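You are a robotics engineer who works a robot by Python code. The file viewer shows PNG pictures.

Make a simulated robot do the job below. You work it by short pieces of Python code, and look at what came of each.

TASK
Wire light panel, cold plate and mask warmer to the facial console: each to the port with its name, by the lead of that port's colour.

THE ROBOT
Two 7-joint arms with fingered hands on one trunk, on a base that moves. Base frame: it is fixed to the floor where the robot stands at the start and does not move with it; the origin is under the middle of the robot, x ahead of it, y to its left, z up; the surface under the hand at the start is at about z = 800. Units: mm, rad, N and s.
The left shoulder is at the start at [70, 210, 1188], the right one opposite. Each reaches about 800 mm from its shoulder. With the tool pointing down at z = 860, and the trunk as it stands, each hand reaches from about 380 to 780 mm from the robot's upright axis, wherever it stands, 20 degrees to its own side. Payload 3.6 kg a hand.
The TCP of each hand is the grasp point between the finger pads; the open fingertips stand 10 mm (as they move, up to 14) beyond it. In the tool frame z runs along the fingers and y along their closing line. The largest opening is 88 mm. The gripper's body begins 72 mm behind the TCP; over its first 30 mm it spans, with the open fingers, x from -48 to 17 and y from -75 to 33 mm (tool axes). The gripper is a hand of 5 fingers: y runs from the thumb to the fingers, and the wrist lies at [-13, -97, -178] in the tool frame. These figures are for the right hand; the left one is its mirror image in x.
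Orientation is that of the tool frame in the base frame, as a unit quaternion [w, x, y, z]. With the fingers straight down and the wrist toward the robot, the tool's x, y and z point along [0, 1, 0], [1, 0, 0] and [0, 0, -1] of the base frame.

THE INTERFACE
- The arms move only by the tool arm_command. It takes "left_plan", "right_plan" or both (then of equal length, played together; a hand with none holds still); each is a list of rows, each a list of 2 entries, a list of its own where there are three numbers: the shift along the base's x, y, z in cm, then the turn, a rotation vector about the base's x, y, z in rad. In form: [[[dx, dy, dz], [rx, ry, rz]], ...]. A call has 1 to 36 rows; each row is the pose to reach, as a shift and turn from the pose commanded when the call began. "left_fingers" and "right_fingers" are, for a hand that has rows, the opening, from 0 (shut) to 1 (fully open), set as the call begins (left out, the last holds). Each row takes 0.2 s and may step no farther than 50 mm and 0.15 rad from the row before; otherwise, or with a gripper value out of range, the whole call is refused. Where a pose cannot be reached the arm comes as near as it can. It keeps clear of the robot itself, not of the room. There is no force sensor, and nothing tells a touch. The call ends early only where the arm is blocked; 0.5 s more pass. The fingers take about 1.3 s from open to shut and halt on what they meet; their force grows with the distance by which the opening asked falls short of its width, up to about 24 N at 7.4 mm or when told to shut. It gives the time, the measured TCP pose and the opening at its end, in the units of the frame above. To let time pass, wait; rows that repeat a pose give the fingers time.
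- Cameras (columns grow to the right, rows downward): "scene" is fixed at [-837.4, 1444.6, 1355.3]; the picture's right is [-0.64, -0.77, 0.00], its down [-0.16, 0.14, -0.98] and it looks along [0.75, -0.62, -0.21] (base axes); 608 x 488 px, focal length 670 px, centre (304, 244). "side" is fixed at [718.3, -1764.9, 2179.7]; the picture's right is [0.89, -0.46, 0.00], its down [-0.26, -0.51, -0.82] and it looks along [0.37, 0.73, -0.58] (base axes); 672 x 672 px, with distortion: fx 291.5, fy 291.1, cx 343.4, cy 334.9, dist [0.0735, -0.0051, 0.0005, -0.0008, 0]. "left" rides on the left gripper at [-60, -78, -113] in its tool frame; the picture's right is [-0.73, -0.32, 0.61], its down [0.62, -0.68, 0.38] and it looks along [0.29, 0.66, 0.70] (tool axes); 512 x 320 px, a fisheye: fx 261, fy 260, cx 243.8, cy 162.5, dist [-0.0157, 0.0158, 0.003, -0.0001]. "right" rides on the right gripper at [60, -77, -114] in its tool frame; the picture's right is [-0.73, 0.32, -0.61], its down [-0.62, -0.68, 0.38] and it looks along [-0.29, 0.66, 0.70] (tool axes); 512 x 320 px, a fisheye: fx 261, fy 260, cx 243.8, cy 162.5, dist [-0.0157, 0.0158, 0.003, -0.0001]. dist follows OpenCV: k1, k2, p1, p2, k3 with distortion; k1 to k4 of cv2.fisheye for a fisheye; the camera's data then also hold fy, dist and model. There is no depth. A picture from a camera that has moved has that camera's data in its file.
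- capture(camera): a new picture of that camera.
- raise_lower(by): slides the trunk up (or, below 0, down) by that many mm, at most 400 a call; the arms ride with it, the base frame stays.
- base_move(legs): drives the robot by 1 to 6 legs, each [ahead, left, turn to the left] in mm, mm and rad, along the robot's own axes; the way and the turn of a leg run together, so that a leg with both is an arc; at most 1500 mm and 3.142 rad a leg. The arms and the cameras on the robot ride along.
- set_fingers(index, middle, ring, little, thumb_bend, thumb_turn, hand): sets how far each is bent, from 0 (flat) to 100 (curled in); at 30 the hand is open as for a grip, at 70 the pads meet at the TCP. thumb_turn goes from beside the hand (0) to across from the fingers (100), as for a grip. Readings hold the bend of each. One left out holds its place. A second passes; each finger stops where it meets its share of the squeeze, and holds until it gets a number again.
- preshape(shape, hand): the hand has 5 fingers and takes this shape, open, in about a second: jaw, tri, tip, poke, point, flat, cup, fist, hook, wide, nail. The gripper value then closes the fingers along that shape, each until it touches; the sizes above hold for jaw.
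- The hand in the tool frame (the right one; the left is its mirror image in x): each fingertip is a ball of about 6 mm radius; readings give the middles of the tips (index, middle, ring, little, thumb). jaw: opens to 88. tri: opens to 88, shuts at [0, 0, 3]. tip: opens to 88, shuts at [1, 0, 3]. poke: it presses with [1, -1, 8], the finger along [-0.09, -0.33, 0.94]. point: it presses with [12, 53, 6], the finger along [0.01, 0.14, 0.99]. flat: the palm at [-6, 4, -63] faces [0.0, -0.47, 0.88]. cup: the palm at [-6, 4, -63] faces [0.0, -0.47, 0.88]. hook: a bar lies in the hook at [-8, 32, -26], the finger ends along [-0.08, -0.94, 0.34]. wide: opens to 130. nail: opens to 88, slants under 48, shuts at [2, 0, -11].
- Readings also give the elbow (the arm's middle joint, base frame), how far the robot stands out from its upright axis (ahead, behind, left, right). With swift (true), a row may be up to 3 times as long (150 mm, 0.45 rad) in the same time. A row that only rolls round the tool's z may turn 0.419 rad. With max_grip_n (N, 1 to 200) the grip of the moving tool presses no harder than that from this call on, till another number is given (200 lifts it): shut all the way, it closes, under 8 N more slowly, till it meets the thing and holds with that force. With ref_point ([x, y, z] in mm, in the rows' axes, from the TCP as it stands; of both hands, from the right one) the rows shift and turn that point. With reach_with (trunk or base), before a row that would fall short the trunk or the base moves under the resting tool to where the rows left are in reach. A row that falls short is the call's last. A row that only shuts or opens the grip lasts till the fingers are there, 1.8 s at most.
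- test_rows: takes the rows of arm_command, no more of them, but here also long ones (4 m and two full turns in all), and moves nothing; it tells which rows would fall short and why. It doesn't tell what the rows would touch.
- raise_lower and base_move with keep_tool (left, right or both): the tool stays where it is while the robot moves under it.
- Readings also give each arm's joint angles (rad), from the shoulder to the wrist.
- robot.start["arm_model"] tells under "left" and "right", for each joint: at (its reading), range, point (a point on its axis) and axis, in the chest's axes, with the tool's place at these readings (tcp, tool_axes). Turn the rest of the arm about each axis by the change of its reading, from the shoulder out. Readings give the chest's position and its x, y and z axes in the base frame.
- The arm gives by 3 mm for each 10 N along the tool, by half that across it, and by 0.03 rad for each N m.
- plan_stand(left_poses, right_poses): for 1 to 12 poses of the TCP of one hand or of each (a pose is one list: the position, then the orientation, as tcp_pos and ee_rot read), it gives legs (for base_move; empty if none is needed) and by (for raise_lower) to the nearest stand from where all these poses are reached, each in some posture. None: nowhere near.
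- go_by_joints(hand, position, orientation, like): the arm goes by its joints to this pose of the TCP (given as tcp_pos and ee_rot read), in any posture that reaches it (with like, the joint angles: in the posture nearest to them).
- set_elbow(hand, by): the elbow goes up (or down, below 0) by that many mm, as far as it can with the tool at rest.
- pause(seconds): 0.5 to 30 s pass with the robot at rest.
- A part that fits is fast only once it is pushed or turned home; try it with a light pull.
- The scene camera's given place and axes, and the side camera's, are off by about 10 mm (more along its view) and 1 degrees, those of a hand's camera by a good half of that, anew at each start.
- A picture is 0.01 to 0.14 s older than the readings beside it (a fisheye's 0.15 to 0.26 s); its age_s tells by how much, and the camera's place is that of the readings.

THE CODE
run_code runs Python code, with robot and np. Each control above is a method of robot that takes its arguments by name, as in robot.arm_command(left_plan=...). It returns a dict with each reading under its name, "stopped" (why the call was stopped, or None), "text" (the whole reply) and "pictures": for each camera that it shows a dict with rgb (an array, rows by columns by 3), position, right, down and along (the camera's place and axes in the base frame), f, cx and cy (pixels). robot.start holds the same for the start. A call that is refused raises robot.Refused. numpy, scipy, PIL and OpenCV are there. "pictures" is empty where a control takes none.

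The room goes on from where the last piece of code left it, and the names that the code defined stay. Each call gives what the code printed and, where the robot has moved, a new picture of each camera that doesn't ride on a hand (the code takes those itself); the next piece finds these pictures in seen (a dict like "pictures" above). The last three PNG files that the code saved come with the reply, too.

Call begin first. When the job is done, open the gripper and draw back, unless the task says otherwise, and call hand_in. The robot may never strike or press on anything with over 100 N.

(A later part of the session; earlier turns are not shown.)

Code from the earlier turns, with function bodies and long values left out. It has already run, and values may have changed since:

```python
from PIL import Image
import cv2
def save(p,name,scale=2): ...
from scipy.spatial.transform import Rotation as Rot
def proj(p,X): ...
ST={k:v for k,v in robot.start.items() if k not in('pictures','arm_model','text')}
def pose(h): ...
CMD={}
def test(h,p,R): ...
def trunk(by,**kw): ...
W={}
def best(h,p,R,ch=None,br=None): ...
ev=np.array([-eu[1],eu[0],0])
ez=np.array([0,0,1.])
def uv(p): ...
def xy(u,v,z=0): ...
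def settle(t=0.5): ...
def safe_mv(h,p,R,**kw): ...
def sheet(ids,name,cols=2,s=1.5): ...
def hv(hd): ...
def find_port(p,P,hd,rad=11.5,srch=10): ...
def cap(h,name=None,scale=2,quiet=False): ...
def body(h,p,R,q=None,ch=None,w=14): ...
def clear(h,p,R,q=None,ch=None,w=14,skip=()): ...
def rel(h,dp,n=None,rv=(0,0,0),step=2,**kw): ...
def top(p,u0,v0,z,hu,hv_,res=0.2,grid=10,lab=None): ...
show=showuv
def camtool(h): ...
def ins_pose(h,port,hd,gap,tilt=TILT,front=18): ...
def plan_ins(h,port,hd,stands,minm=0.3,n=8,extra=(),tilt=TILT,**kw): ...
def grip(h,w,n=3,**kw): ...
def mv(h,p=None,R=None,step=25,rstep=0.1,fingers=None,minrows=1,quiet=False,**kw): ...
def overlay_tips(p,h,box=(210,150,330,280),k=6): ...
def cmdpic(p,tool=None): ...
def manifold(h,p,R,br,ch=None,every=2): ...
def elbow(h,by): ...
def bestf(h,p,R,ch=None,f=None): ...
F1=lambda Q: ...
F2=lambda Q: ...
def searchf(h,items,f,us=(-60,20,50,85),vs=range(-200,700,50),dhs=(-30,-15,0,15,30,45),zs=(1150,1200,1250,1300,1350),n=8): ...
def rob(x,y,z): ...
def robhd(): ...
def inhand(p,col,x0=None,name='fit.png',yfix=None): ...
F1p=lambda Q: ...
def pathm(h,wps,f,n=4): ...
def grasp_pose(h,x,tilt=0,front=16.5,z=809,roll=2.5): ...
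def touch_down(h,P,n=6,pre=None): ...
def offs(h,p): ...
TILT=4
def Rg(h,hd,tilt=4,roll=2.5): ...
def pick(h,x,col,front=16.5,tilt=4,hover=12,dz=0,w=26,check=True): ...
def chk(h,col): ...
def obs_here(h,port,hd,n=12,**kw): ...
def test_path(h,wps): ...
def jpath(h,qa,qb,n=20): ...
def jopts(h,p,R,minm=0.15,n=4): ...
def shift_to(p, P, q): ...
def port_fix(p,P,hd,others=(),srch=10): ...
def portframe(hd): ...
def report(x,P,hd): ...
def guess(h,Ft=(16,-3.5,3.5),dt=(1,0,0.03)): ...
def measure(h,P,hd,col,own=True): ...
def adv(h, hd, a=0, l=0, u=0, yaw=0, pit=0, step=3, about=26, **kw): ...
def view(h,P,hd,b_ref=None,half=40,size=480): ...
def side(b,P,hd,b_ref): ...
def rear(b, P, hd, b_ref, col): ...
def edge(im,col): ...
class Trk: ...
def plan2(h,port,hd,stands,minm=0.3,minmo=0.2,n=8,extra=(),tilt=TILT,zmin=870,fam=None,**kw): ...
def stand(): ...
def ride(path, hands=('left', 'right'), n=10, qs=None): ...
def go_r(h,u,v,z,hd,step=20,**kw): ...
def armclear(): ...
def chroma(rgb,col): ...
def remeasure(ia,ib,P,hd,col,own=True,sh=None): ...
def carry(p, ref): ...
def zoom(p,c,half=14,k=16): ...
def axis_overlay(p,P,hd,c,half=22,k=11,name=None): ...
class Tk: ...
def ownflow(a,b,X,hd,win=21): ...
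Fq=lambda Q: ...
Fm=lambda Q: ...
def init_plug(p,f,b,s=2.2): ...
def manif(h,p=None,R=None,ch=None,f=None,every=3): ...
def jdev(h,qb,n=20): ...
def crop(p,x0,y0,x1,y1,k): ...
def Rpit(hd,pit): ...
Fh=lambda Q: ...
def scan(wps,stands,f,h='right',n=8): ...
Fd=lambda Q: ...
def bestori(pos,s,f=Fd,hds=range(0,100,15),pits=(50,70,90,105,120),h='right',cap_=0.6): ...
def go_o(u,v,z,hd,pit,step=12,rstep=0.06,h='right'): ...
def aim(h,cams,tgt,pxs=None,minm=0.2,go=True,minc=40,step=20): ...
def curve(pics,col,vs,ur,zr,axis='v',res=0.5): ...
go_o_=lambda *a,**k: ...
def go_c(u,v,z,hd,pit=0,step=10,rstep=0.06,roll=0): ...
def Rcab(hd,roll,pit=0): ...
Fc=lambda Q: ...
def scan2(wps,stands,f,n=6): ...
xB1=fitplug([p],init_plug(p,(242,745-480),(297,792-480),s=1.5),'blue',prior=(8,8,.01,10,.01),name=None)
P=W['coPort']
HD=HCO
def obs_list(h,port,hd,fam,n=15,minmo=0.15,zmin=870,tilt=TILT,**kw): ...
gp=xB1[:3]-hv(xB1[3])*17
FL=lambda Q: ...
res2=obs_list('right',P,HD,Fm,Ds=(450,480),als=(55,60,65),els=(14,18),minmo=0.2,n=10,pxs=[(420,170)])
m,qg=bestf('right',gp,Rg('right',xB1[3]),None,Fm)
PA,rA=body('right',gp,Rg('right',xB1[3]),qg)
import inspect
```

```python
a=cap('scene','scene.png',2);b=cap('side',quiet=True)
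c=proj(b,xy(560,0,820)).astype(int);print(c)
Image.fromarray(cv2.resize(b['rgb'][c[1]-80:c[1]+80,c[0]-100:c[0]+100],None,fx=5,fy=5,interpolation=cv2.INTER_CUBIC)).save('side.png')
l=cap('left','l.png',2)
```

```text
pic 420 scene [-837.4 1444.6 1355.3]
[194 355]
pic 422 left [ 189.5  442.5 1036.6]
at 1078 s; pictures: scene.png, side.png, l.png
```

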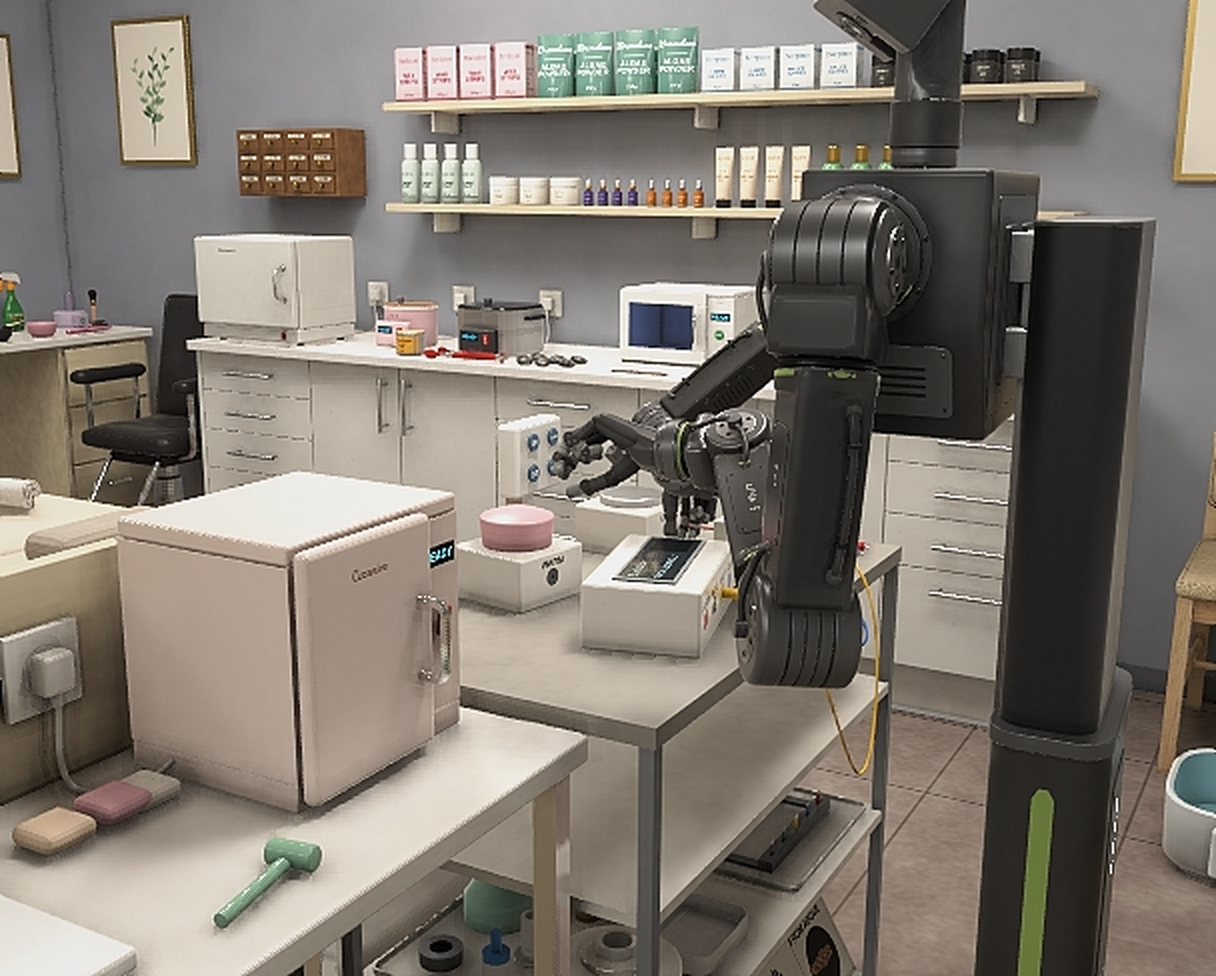

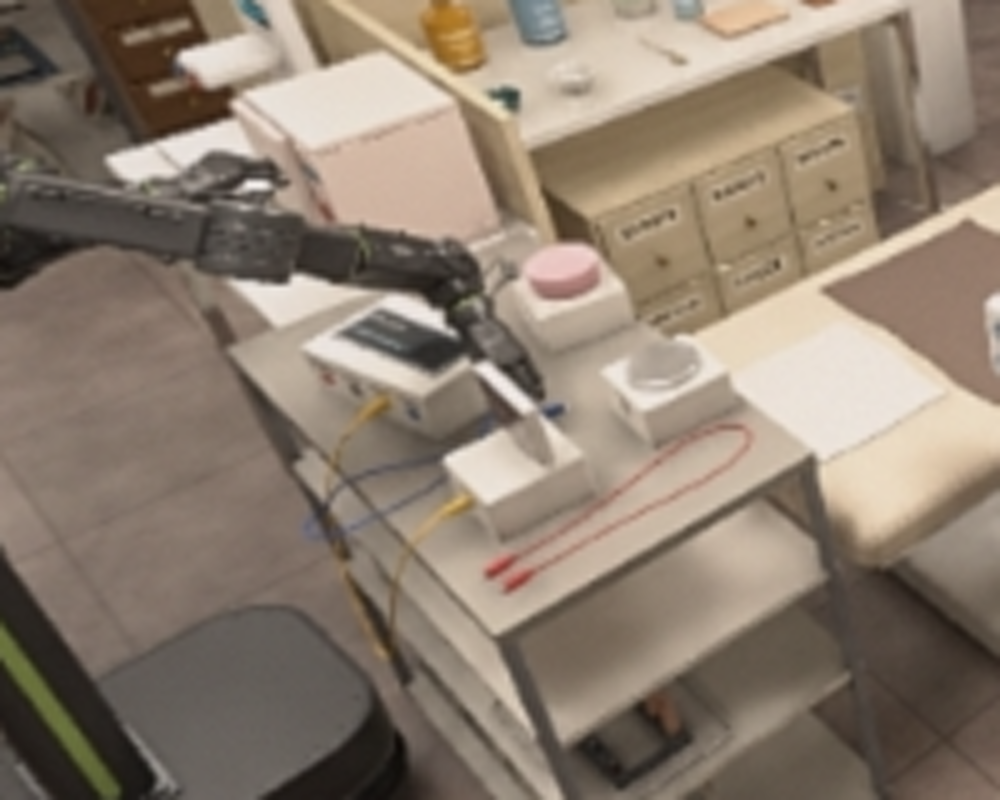

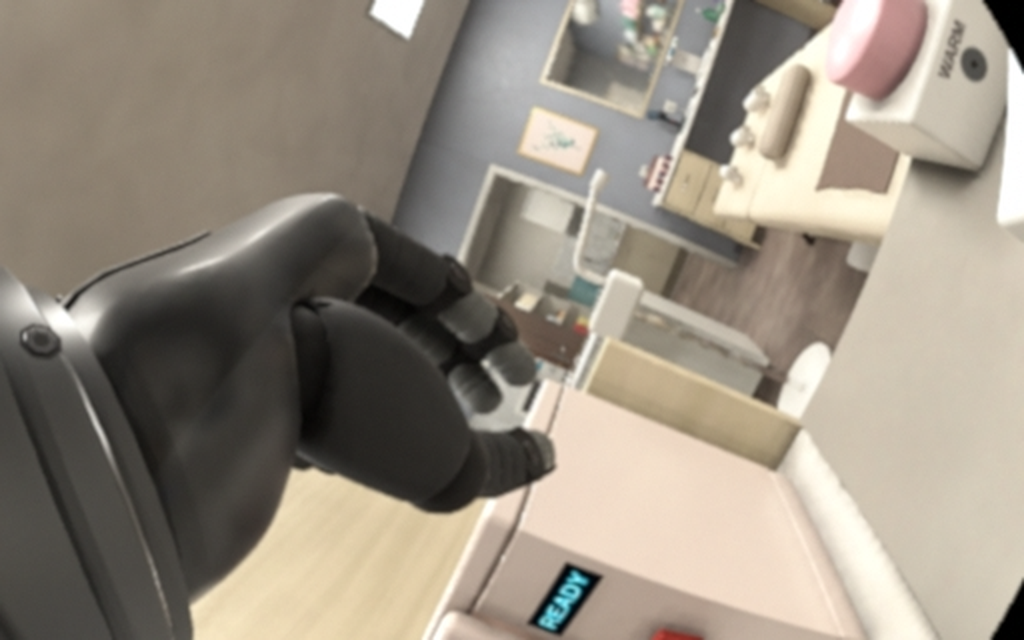

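```python
h='right'
print(P,uv(P),HD,TILT)
gR=Rg(h,xB1[3]);print(clear(h,gp,gR,w=25,skip=('table',)))
for gap in (40,25,14,0):
    p_,R_=ins_pose(h,P,HD,gap,4);print(gap,uv(p_),clear(h,p_,R_,w=10,skip=('table',)))
p1,R1=ins_pose(h,P,HD,20,4)
wps=[(gp+ez*12,gR),(gp,gR),(gp+ez*32,gR),(p1,R1),ins_pose(h,P,HD,-5,4)]
print(test_path(h,wps))
for s in np.linspace(0,1,6):
    pp=(gp+ez*32)*(1-s)+p1*s;print(uv(pp),clear(h,pp,R1,w=10,skip=('table',)))
show('right');show('left')
```

```text
[655.   69.9 840. ] [ 635. -175.  840.] 18.7 4
[(7.0, 'console', 32), (40.0, 'pot', 35), (41.0, 'light', 11)]
40 [ 577.1 -172.2  844. ] [(-6.0, 'light', 23), (12.0, 'panel', 32), (41.0, 'cold', 4)]
25 [ 592.1 -172.9  844. ] [(3.0, 'light', 23), (26.0, 'cold', 4), (27.0, 'panel', 32)]
14 [ 603.  -173.4  844. ] [(14.0, 'light', 23), (15.0, 'cold', 4), (33.0, 'plate', 4)]
0 [ 617.  -174.1  844. ] [(1.0, 'cold', 4), (19.0, 'plate', 4), (28.0, 'light', 23)]
every row is in reach
[574.7 -56.4 844. ] [(40.0, 'console', 32), (44.0, 'light', 20), (49.0, 'panel', 23)]
[579.2 -79.7 844. ] [(22.0, 'light', 20), (33.0, 'panel', 28), (44.0, 'cold', 4)]
[ 583.6 -103.1  844. ] [(2.0, 'light', 23), (25.0, 'panel', 28), (38.0, 'cold', 4)]
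[ 588.1 -126.4  844. ] [(-2.0, 'light', 23), (29.0, 'panel', 28), (32.0, 'cold', 4)]
[ 592.6 -149.8  844. ] [(3.0, 'light', 23), (27.0, 'cold', 4), (34.0, 'panel', 30)]
[ 597.  -173.1  844. ] [(8.0, 'light', 23), (21.0, 'cold', 4), (31.0, 'panel', 32)]
right uv [559.7 -60.1 860.4] cmd None w 23.5 q [1.24, 0.95, -1.97, 1.42, 0.86, -1.35, 2.52]
left uv [ 475.1  405.2 1045. ] cmd None w 13.0 q [-0.02, 0.18, -1.0, 2.19, -1.17, -1.17, 0.55]
at 1078 s; pictures: scene, side
```

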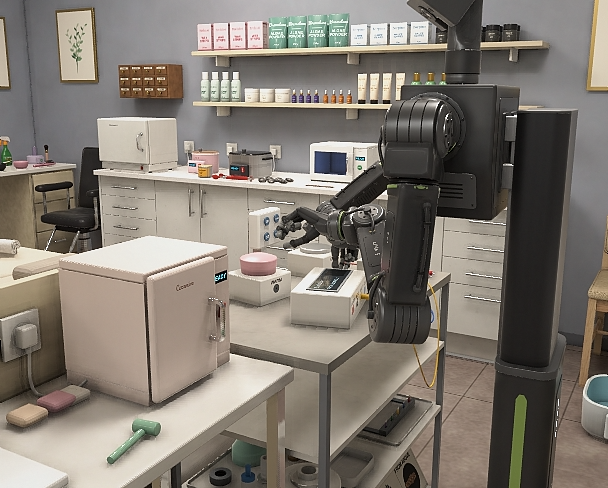

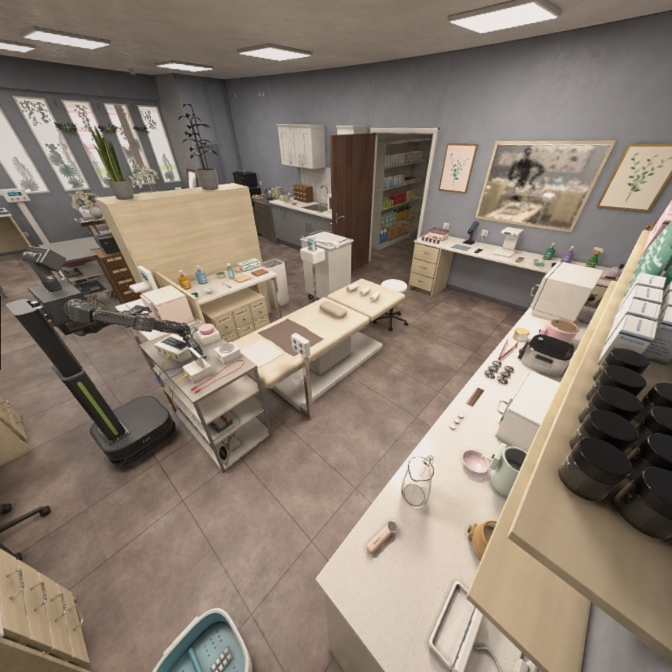

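```python
r8=res2[8];pL,RL=r8[2],r8[3];print(r8[1],uv(pL),r8[4].round(2))
pL0=pL+ev*80+ez*50
print(test_path('left',[(pL0,RL)]))
qR=bestf('right',gp,gR,None,Fm);print(qR)
PA,rA=body('right',gp,gR,qR[1]);PB,rB=body('left',pL0,RL,best('left',pL0,RL)[1])
print((np.linalg.norm(PA[:,None]-PB[None],axis=2)-rA[:,None]-rB[None]).min())
pa,Ra=pose('left')
from scipy.spatial.transform import Slerp
sl=Slerp([0,1],Rot.from_matrix([Ra,RL]))
PA2,rA2=body('right',*pose('right'),np.array(ST['right_joint angles']))
for s in np.linspace(0,1,6):
    pp=pa*(1-s)+pL0*s;RR=sl(s).as_matrix();PB,rB=body('left',pp,RR)
    print(uv(pp),clear('left',pp,RR),(np.linalg.norm(PA2[:,None]-PB[None],axis=2)-rA2[:,None]-rB[None]).min().round())
```

```text
(1, 450, 60, 14, 40, (420, 170)) [ 525.7  107.5 1003.6] [ 0.8 -0.  -1.6  1.2  1.1  0.4 -1.1]
every row is in reach
(np.float64(0.2577820190144422), array([ 1.3,  0.7, -2.3,  1.1,  1.1, -1.2,  2.6]))
82.74018590338454
[ 475.1  405.2 1045. ] [(90.0, 'cabinet', 8), (162.0, 'console', 35), (174.0, 'handle', 12)] 235.0
[ 485.2  361.7 1046.7] [(128.0, 'cabinet', 24), (150.0, 'console', 35), (201.0, 'table', 35)] 243.0
[ 495.3  318.1 1048.4] [(137.0, 'console', 35), (153.0, 'cabinet', 25), (191.0, 'table', 35)] 203.0
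[ 505.4  274.6 1050.2] [(122.0, 'console', 35), (153.0, 'cabinet', 32), (182.0, 'table', 35)] 165.0
[ 515.6  231.1 1051.9] [(107.0, 'console', 35), (137.0, 'cabinet', 34), (175.0, 'table', 35)] 121.0
[ 525.7  187.5 1053.6] [(94.0, 'console', 35), (111.0, 'cabinet', 34), (171.0, 'table', 35)] 79.0
at 1078 s; pictures: scene, side
```

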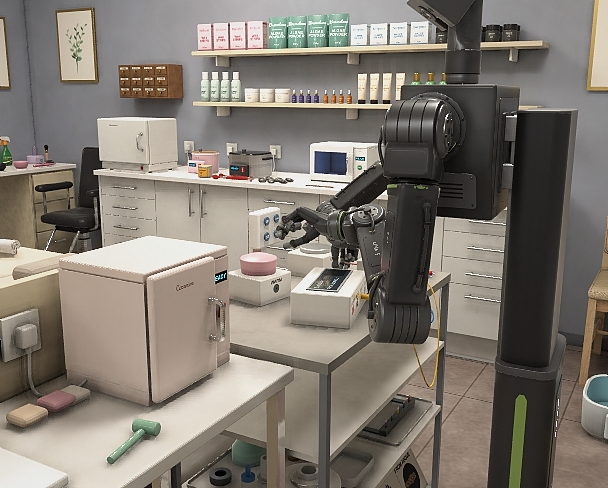

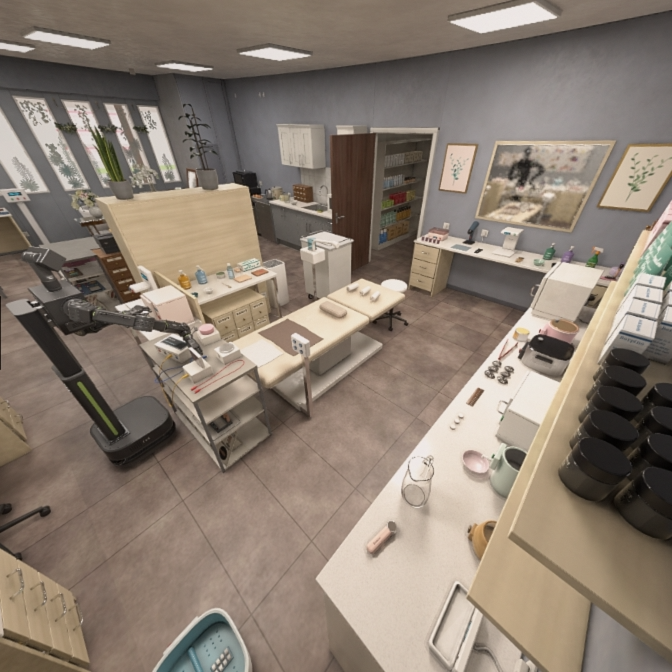

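```python
safe_mv('left',pL0,RL,step=25)
settle();l=cap('left','l.png',2);r=cap('right',quiet=True)
ims=[]
for p_ in (l,r):
    Q,q,c,im=find_port(p_,P,HD,srch=10);print(p_['hand'],uv(Q),q,c);ims.append(cv2.resize(im,(400,400)))
Image.fromarray(np.hstack(ims)).save('fit.png')
```

```text
left uv [ 523.6  188.  1053.4] cmd [ 525.7  187.5 1053.6] w 13.0 q [0.52, 0.17, -1.1, 1.62, -0.92, 0.14, 0.69]
pic 423 left [295.4 431.4 999.9]
left [ 635.  -176.   839.5] [437.5 155.5] 0.8839136362075806
right [ 634.9 -178.   834.8] [201.   64.3] 0.7892389893531799
at 1083 s; pictures: scene, side, l.png, fit.png
```

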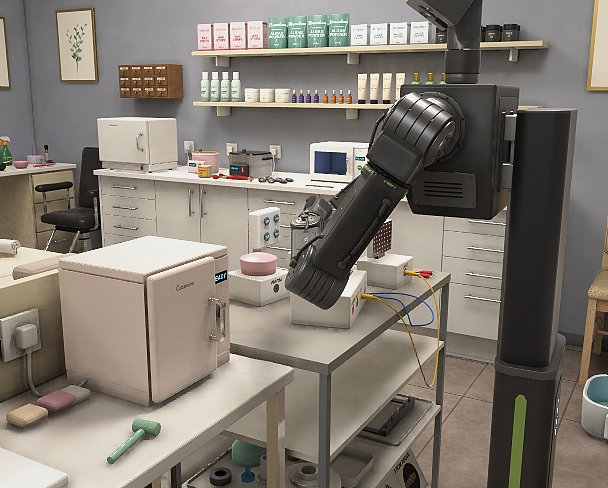

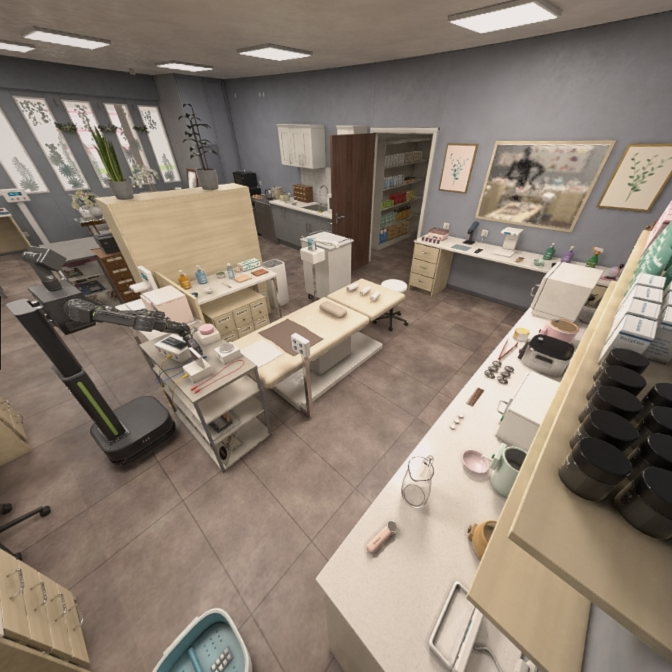

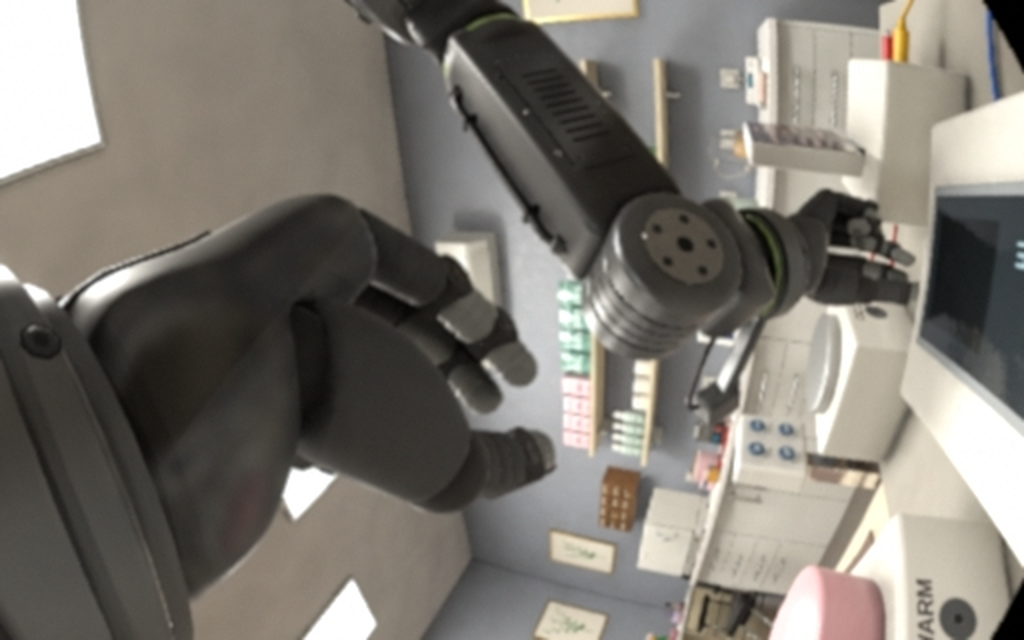

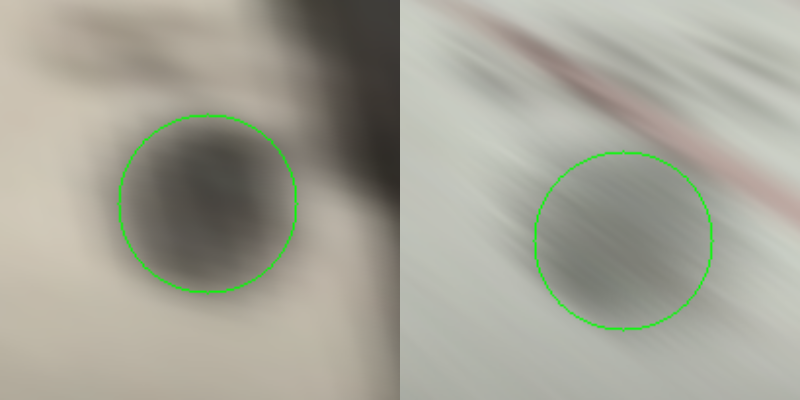

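```python
for (u_,v_,z_,hd_) in [(585,-80,870,60),(585,-70,870,80),(580,-60,880,100),(590,-100,865,45)]:
    R_=Rg(h,hd_);p_=xy(u_,v_,z_);cam=p_+R_@camtool(h)[0]
    PB,rB=body('left',*pose('left'),np.array(ST['left_joint angles']));m,q=bestf(h,p_,R_,None,Fm);PA,rA=body(h,p_,R_,q,w=24)
    d=P-cam;print((u_,v_,z_,hd_),uv(cam).round(),'ang %.0f'%np.degrees(np.arcsin(d@hv(HD)/np.linalg.norm(d))),clear(h,p_,R_,q,w=24),round(m,2),(np.linalg.norm(PA[:,None]-PB[None],axis=2)-rA[:,None]-rB[None]).min().round(),test(h,p_,R_)[:60])
```

```text
(585, -80, 870, 60) [574.  18. 977.] ang 17 [(30.0, 'cold', 2), (32.0, 'light', 23), (37.0, 'panel', 29)] 0.49 133.0 every row is in reach
right fingertips at the last pose, as 
(585, -70, 870, 80) [541.  19. 977.] ang 24 [(30.0, 'panel', 32), (35.0, 'cold', 10), (43.0, 'light', 24)] 0.73 139.0 every row is in reach
right fingertips at the last pose, as 
(580, -60, 880, 100) [508.   8. 987.] ang 30 [(19.0, 'panel', 32), (48.0, 'cold', 9), (57.0, 'light', 25)] 0.98 144.0 every row is in reach
right fingertips at the last pose, as 
(590, -100, 865, 45) [605.  -2. 972.] ang 10 [(23.0, 'light', 23), (25.0, 'cold', 1), (33.0, 'plate', 4)] 0.41 134.0 every row is in reach
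right fingertips at the last pose, as
at 1083 s; pictures: scene, side
```

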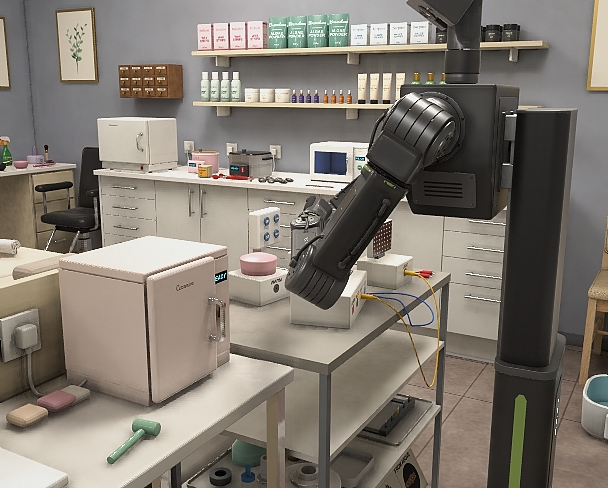

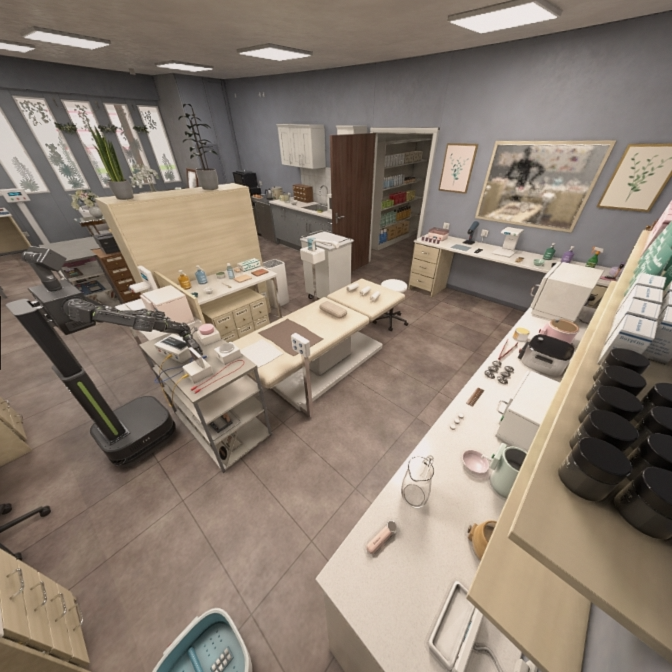

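```python
V=[]
for (u_,v_,z_,hd_) in [(585,-65,865,45),(585,-70,865,75),(590,-100,865,45),(595,-120,860,30)]:
    R_=Rg(h,hd_);p_=xy(u_,v_,z_);print(clear(h,p_,R_,w=24))
    go_r(h,u_,v_,z_,hd_,step=12);settle();V.append(cap(h))
ims=[];obs=[]
for p_ in V:
    Q,q,c,im=find_port(p_,P,HD,srch=8);print(uv(Q),q,c);ims.append(cv2.resize(im,(300,300)));obs.append((p_,*q))
Image.fromarray(np.hstack(ims)).save('fit.png')
sheet([p_['id'] for p_ in V],'s.png',2,1.5)
```

```text
[(35.0, 'cold', 4), (36.0, 'light', 23), (45.0, 'panel', 28)]
right uv [582.5 -64.2 865.4] cmd [585. -65. 865.] w 23.5 q [1.29, 1.03, -2.06, 1.49, 0.65, -1.09, 2.26]
pic 425 right [545.5 250.1 972.3]
[(32.0, 'cold', 4), (36.0, 'panel', 32), (38.0, 'light', 23)]
right uv [583.9 -70.8 865.9] cmd [585. -70. 865.] w 23.5 q [1.29, 1.17, -2.09, 1.54, 0.4, -0.7, 1.96]
pic 426 right [500.8 221.4 971.4]
[(23.0, 'light', 23), (25.0, 'cold', 1), (33.0, 'plate', 4)]
right uv [591.5 -99.6 864.5] cmd [ 590. -100.  865.] w 23.5 q [1.29, 1.06, -2.05, 1.41, 0.67, -1.0, 2.18]
pic 427 right [563.5 219.9 971. ]
[(18.0, 'light', 23), (24.0, 'cold', 1), (36.0, 'panel', 29)]
right uv [ 593.9 -118.6  860.1] cmd [ 595. -120.  860.] w 23.5 q [1.24, 0.98, -1.99, 1.24, 0.82, -1.1, 2.25]
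pic 428 right [599.3 204.9 967. ]
[ 635.1 -173.3  841.8] [270.2 114.1] 0.896583080291748
[ 634.8 -178.5  843.5] [314.1 161.1] 0.2914561927318573
[ 635.1 -172.   841.8] [253.7 128.9] 0.8769536018371582
[ 635.  -175.5  832. ] [221. 133.] 0.19986899197101593
at 1091 s; pictures: scene, side, fit.png, s.png
```

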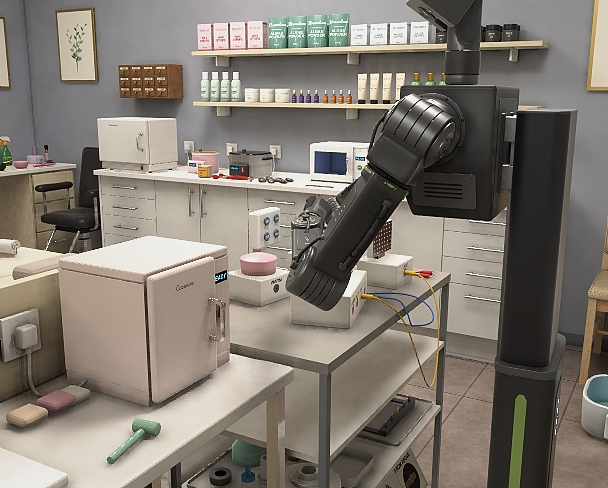

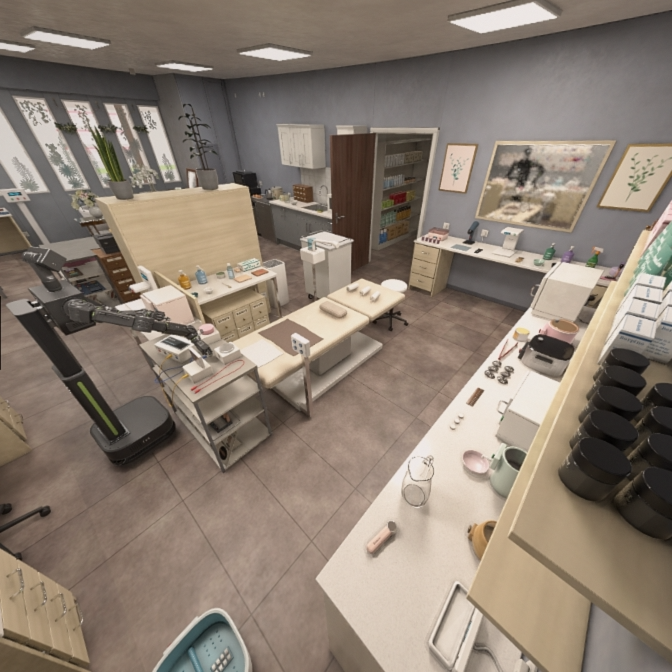

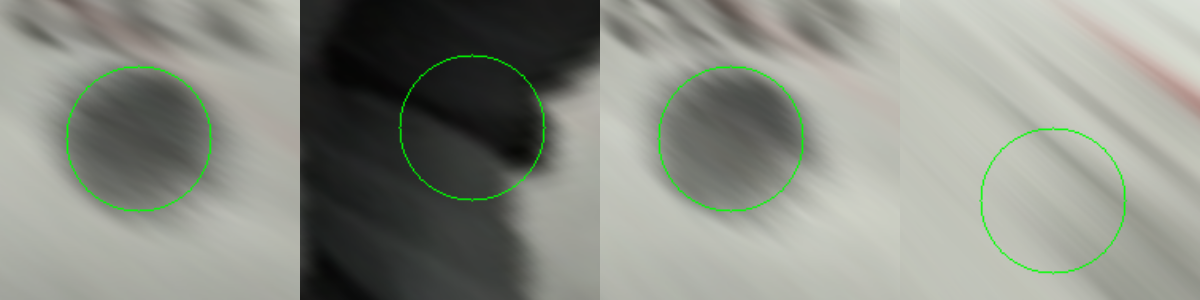

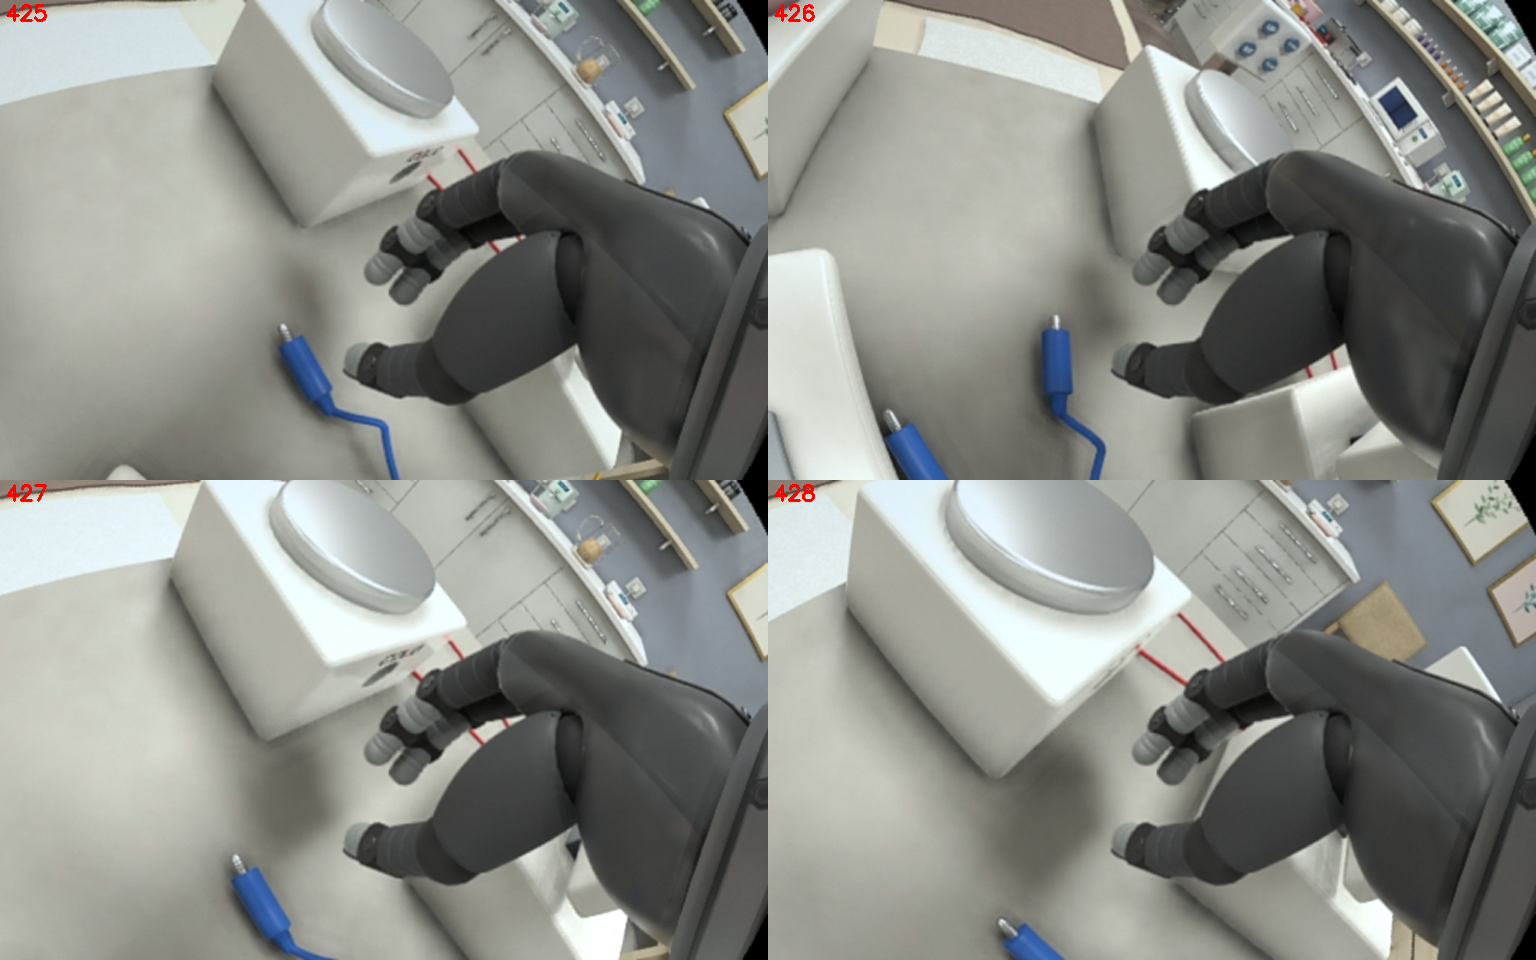

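```python
grip(h,12)
p1,R1=ins_pose(h,P,HD,17,4)
go_r(h,601,-120,850,HD,step=10)
safe_mv(h,p1,R1,step=10);settle();d1=cap(h,'r.png',2);l1=cap('left',quiet=True)
c=proj(l1,P).astype(int);Image.fromarray(cv2.resize(np.ascontiguousarray(np.rot90(l1['rgb'][c[1]-90:c[1]+50,c[0]-70:c[0]+50],-1)),None,fx=6,fy=6,interpolation=cv2.INTER_CUBIC)).save('l.png')
ims=[top(cmdpic(p_,p_['cmd']),690,-175,872,80,85,res=0.35) for p_ in (V[0],V[2],d1)]
Image.fromarray(np.hstack(ims)).save('t.png')
```

```text
grip 11.6 [64.0, 64.0, 95.0, 96.0, 65.0, 100.0] [7.4, 11.8, 3.4] [-6.1, 11.9, 2.8] [0.4, -13.3, 3.2]
right uv [ 600.8 -118.5  849.4] cmd [ 601. -120.  850.] w 11.7 q [1.2, 0.86, -1.97, 1.06, 0.95, -1.16, 2.32]
right uv [ 601.4 -171.4  844.1] cmd [ 600.  -173.3  844. ] w 11.7 q [1.14, 0.87, -1.91, 0.84, 1.03, -1.02, 2.11]
pic 429 right [646.1 153.6 954.5]
at 1096 s; pictures: scene, side, r.png, l.png, t.png
```

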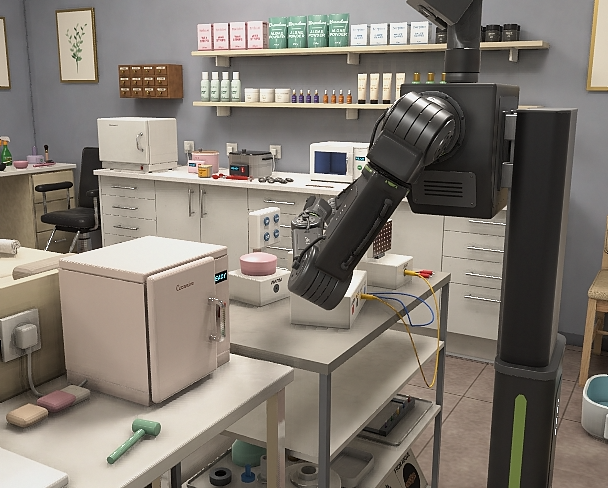

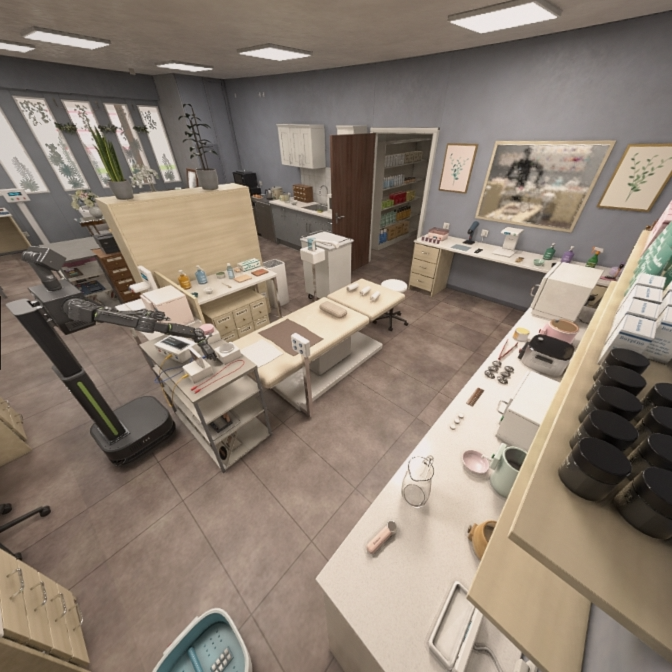

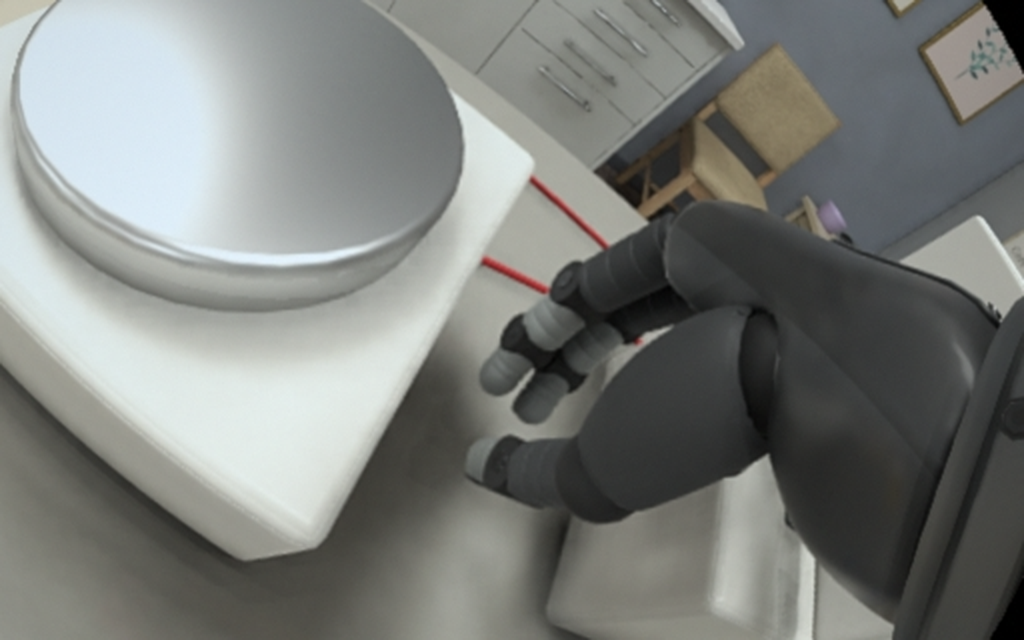

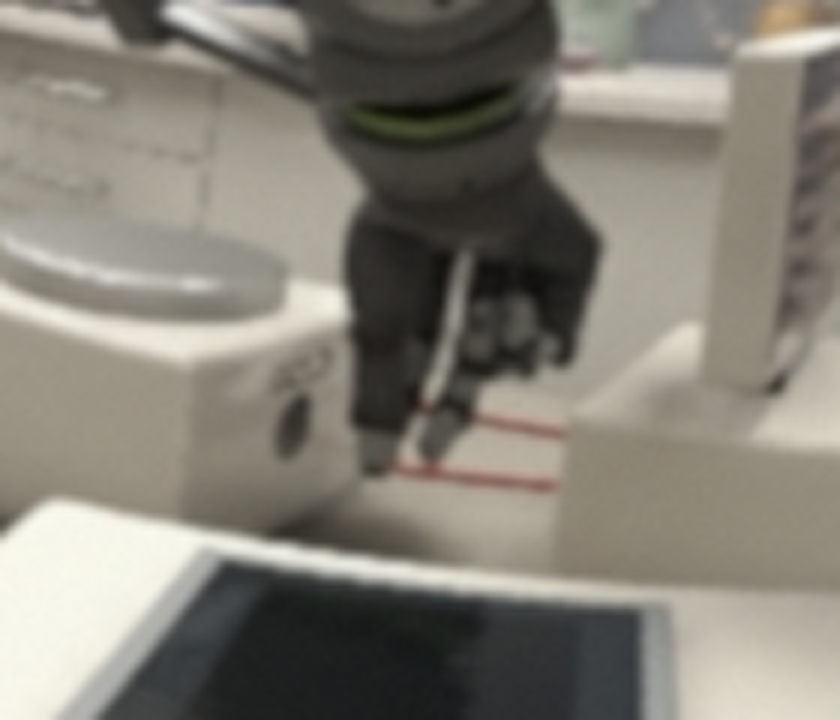

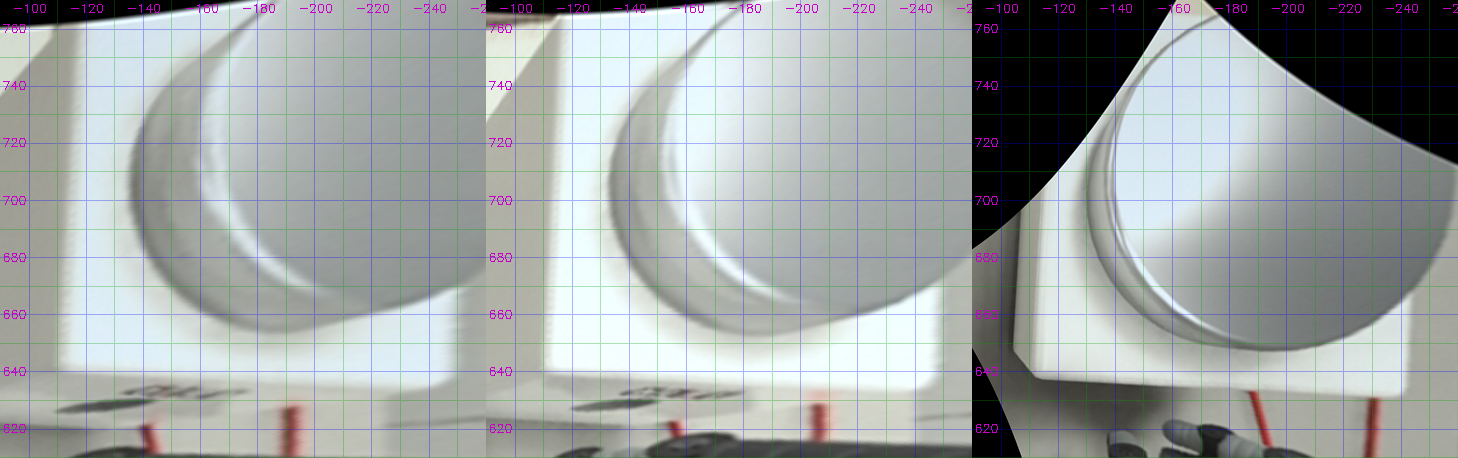

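```python
P=xy(635,-175.8,840);W['coPort']=P
go_r(h,601,-110,850,HD,step=12)
grip(h,25)
go_r(h,580,-60,845,15,step=12)
print(test_path(h,[(gp+ez*12,gR),(gp,gR)]))
safe_mv(h,gp+ez*14,gR,step=6)
xB1=pick(h,xB1,'blue',front=17,w=25)
show(h)
```

```text
right uv [ 601.1 -106.6  850. ] cmd [ 601. -110.  850.] w 11.7 q [1.21, 0.86, -1.97, 1.08, 0.95, -1.18, 2.33]
grip 23.4 [59.0, 58.0, 95.0, 96.0, 60.0, 100.0] [6.6, 18.8, 3.7] [-6.9, 19.2, 4.1] [0.3, -19.1, 3.5]
right uv [579.2 -58.  845.7] cmd [580. -60. 845.] w 23.4 q [1.2, 0.85, -1.95, 1.25, 0.92, -1.32, 2.52]
every row is in reach
right uv [573.4 -53.9 826.9] cmd [574.7 -56.4 826. ] w 23.4 q [1.18, 0.81, -1.98, 1.2, 0.95, -1.3, 2.55]
plug F uv [591.6 -60.3 806.5] yaw 13.1 pitch 0.0 r 6.86 n [32] rms 0.09
[(7.0, 'console', 32), (40.0, 'light', 11), (41.0, 'pot', 35)]
plug F uv [592.4 -59.3 806.5] yaw 13.4 pitch 0.0 r 6.81 n [29] rms 0.09
off [ 0.3 -1.5 -0.6]
 cmd z 810.4 read 810.3 moved 0.64 (-1.15, -2.71)
 cmd z 809.4 read 809.7 moved 0.17 (1.17, 1.21)
plug F uv [592.7 -58.5 806.5] yaw 14.3 pitch 0.0 r 6.95 n [33] rms 0.18
F in tool [16.8 -2.   5.7] [575.5 -57.9 811.1]
right uv [574.3 -57.  809.7] cmd [575.9 -58.4 809.4] w 25.8 q [1.13, 0.77, -1.97, 1.11, 0.95, -1.25, 2.53]
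at 1107 s; pictures: scene, side, right.png, fit.png
```

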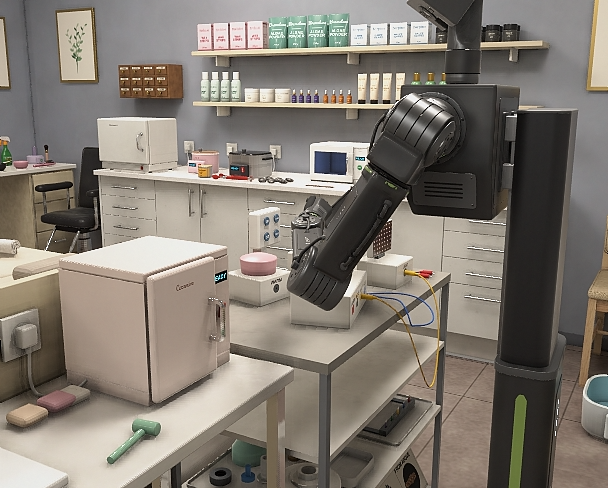

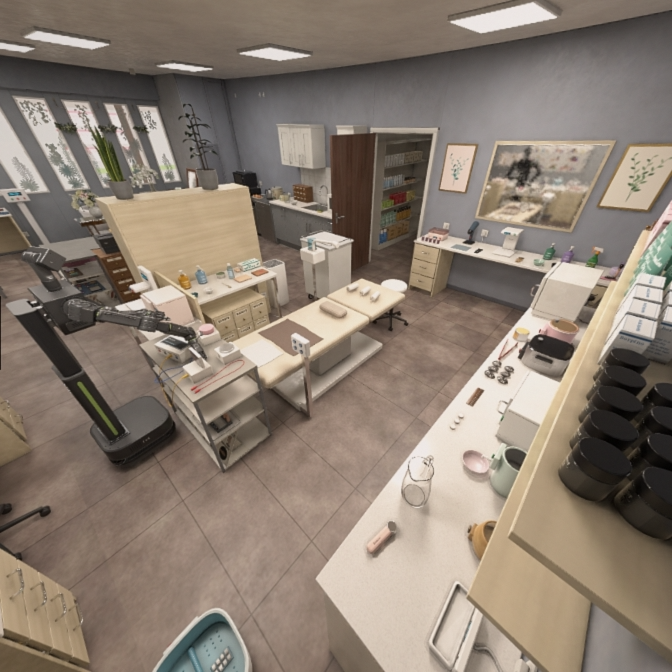

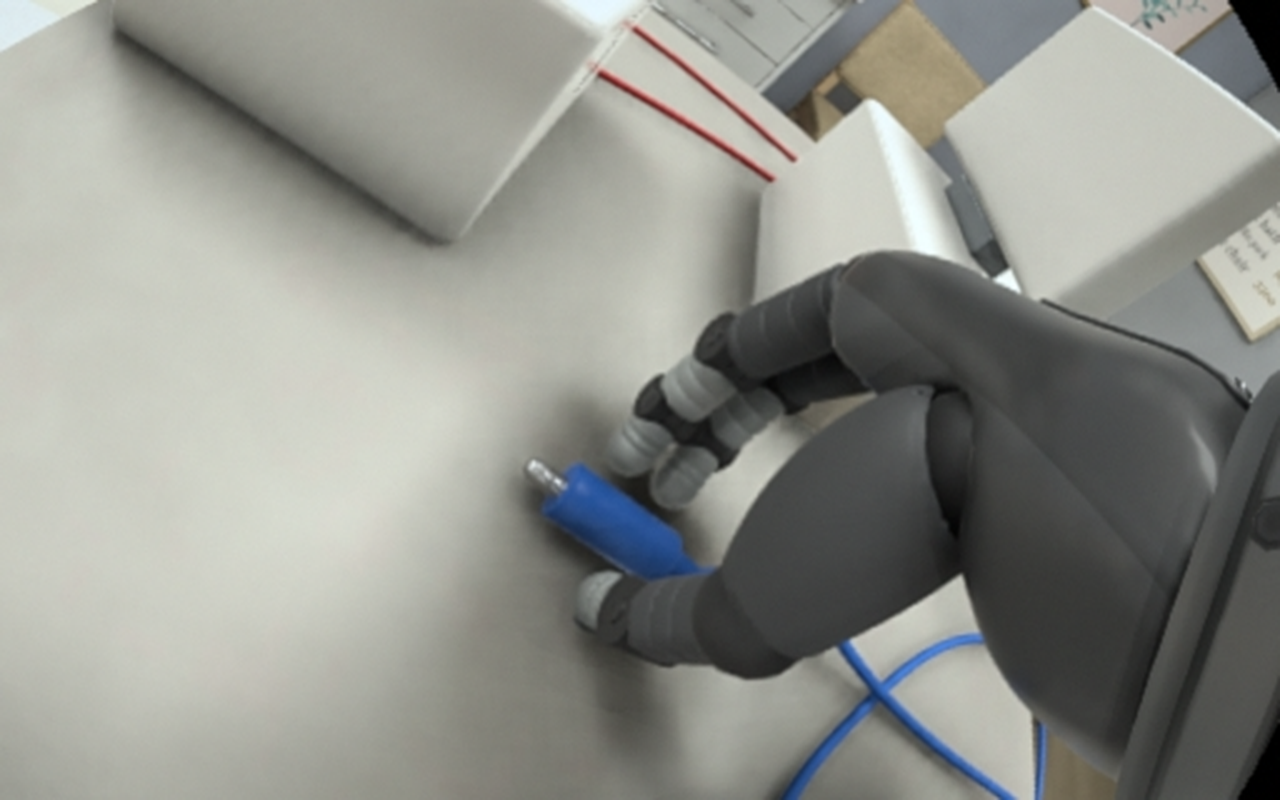

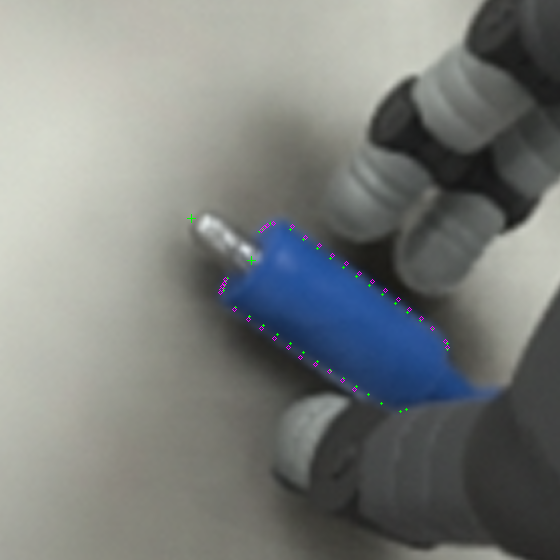

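```python
rel(h,hv(13.5)*0.5+ez*0.6,n=1)
grip(h,0,n=8,max_grip_n=8)
p=chk(h,'blue');zpick=CMD[h][0][2];print(zpick)
rel(h,ez*15,step=4);p=chk(h,'blue');save(p,'r.png',2)
```

```text
grip 10.0 [66.0, 67.0, 100.0, 100.0, 65.0, 100.0] [8.2, 11.1, 2.2] [-7.1, 10.1, 2.7] [0.4, -11.9, 2.6]
in hand: F [16.3 -1.6  2.8] on y=-0.7: [15.8 -0.7  4.2] dir [0.999, -0.007, 0.048]
   width 10.0
810.0126743882955
in hand: F [16.2 -1.6  2.8] on y=-0.7: [15.6 -0.7  4.2] dir [0.998, 0.002, 0.063]
   width 10.0
at 1113 s; pictures: scene, side, fit.png, r.png
```

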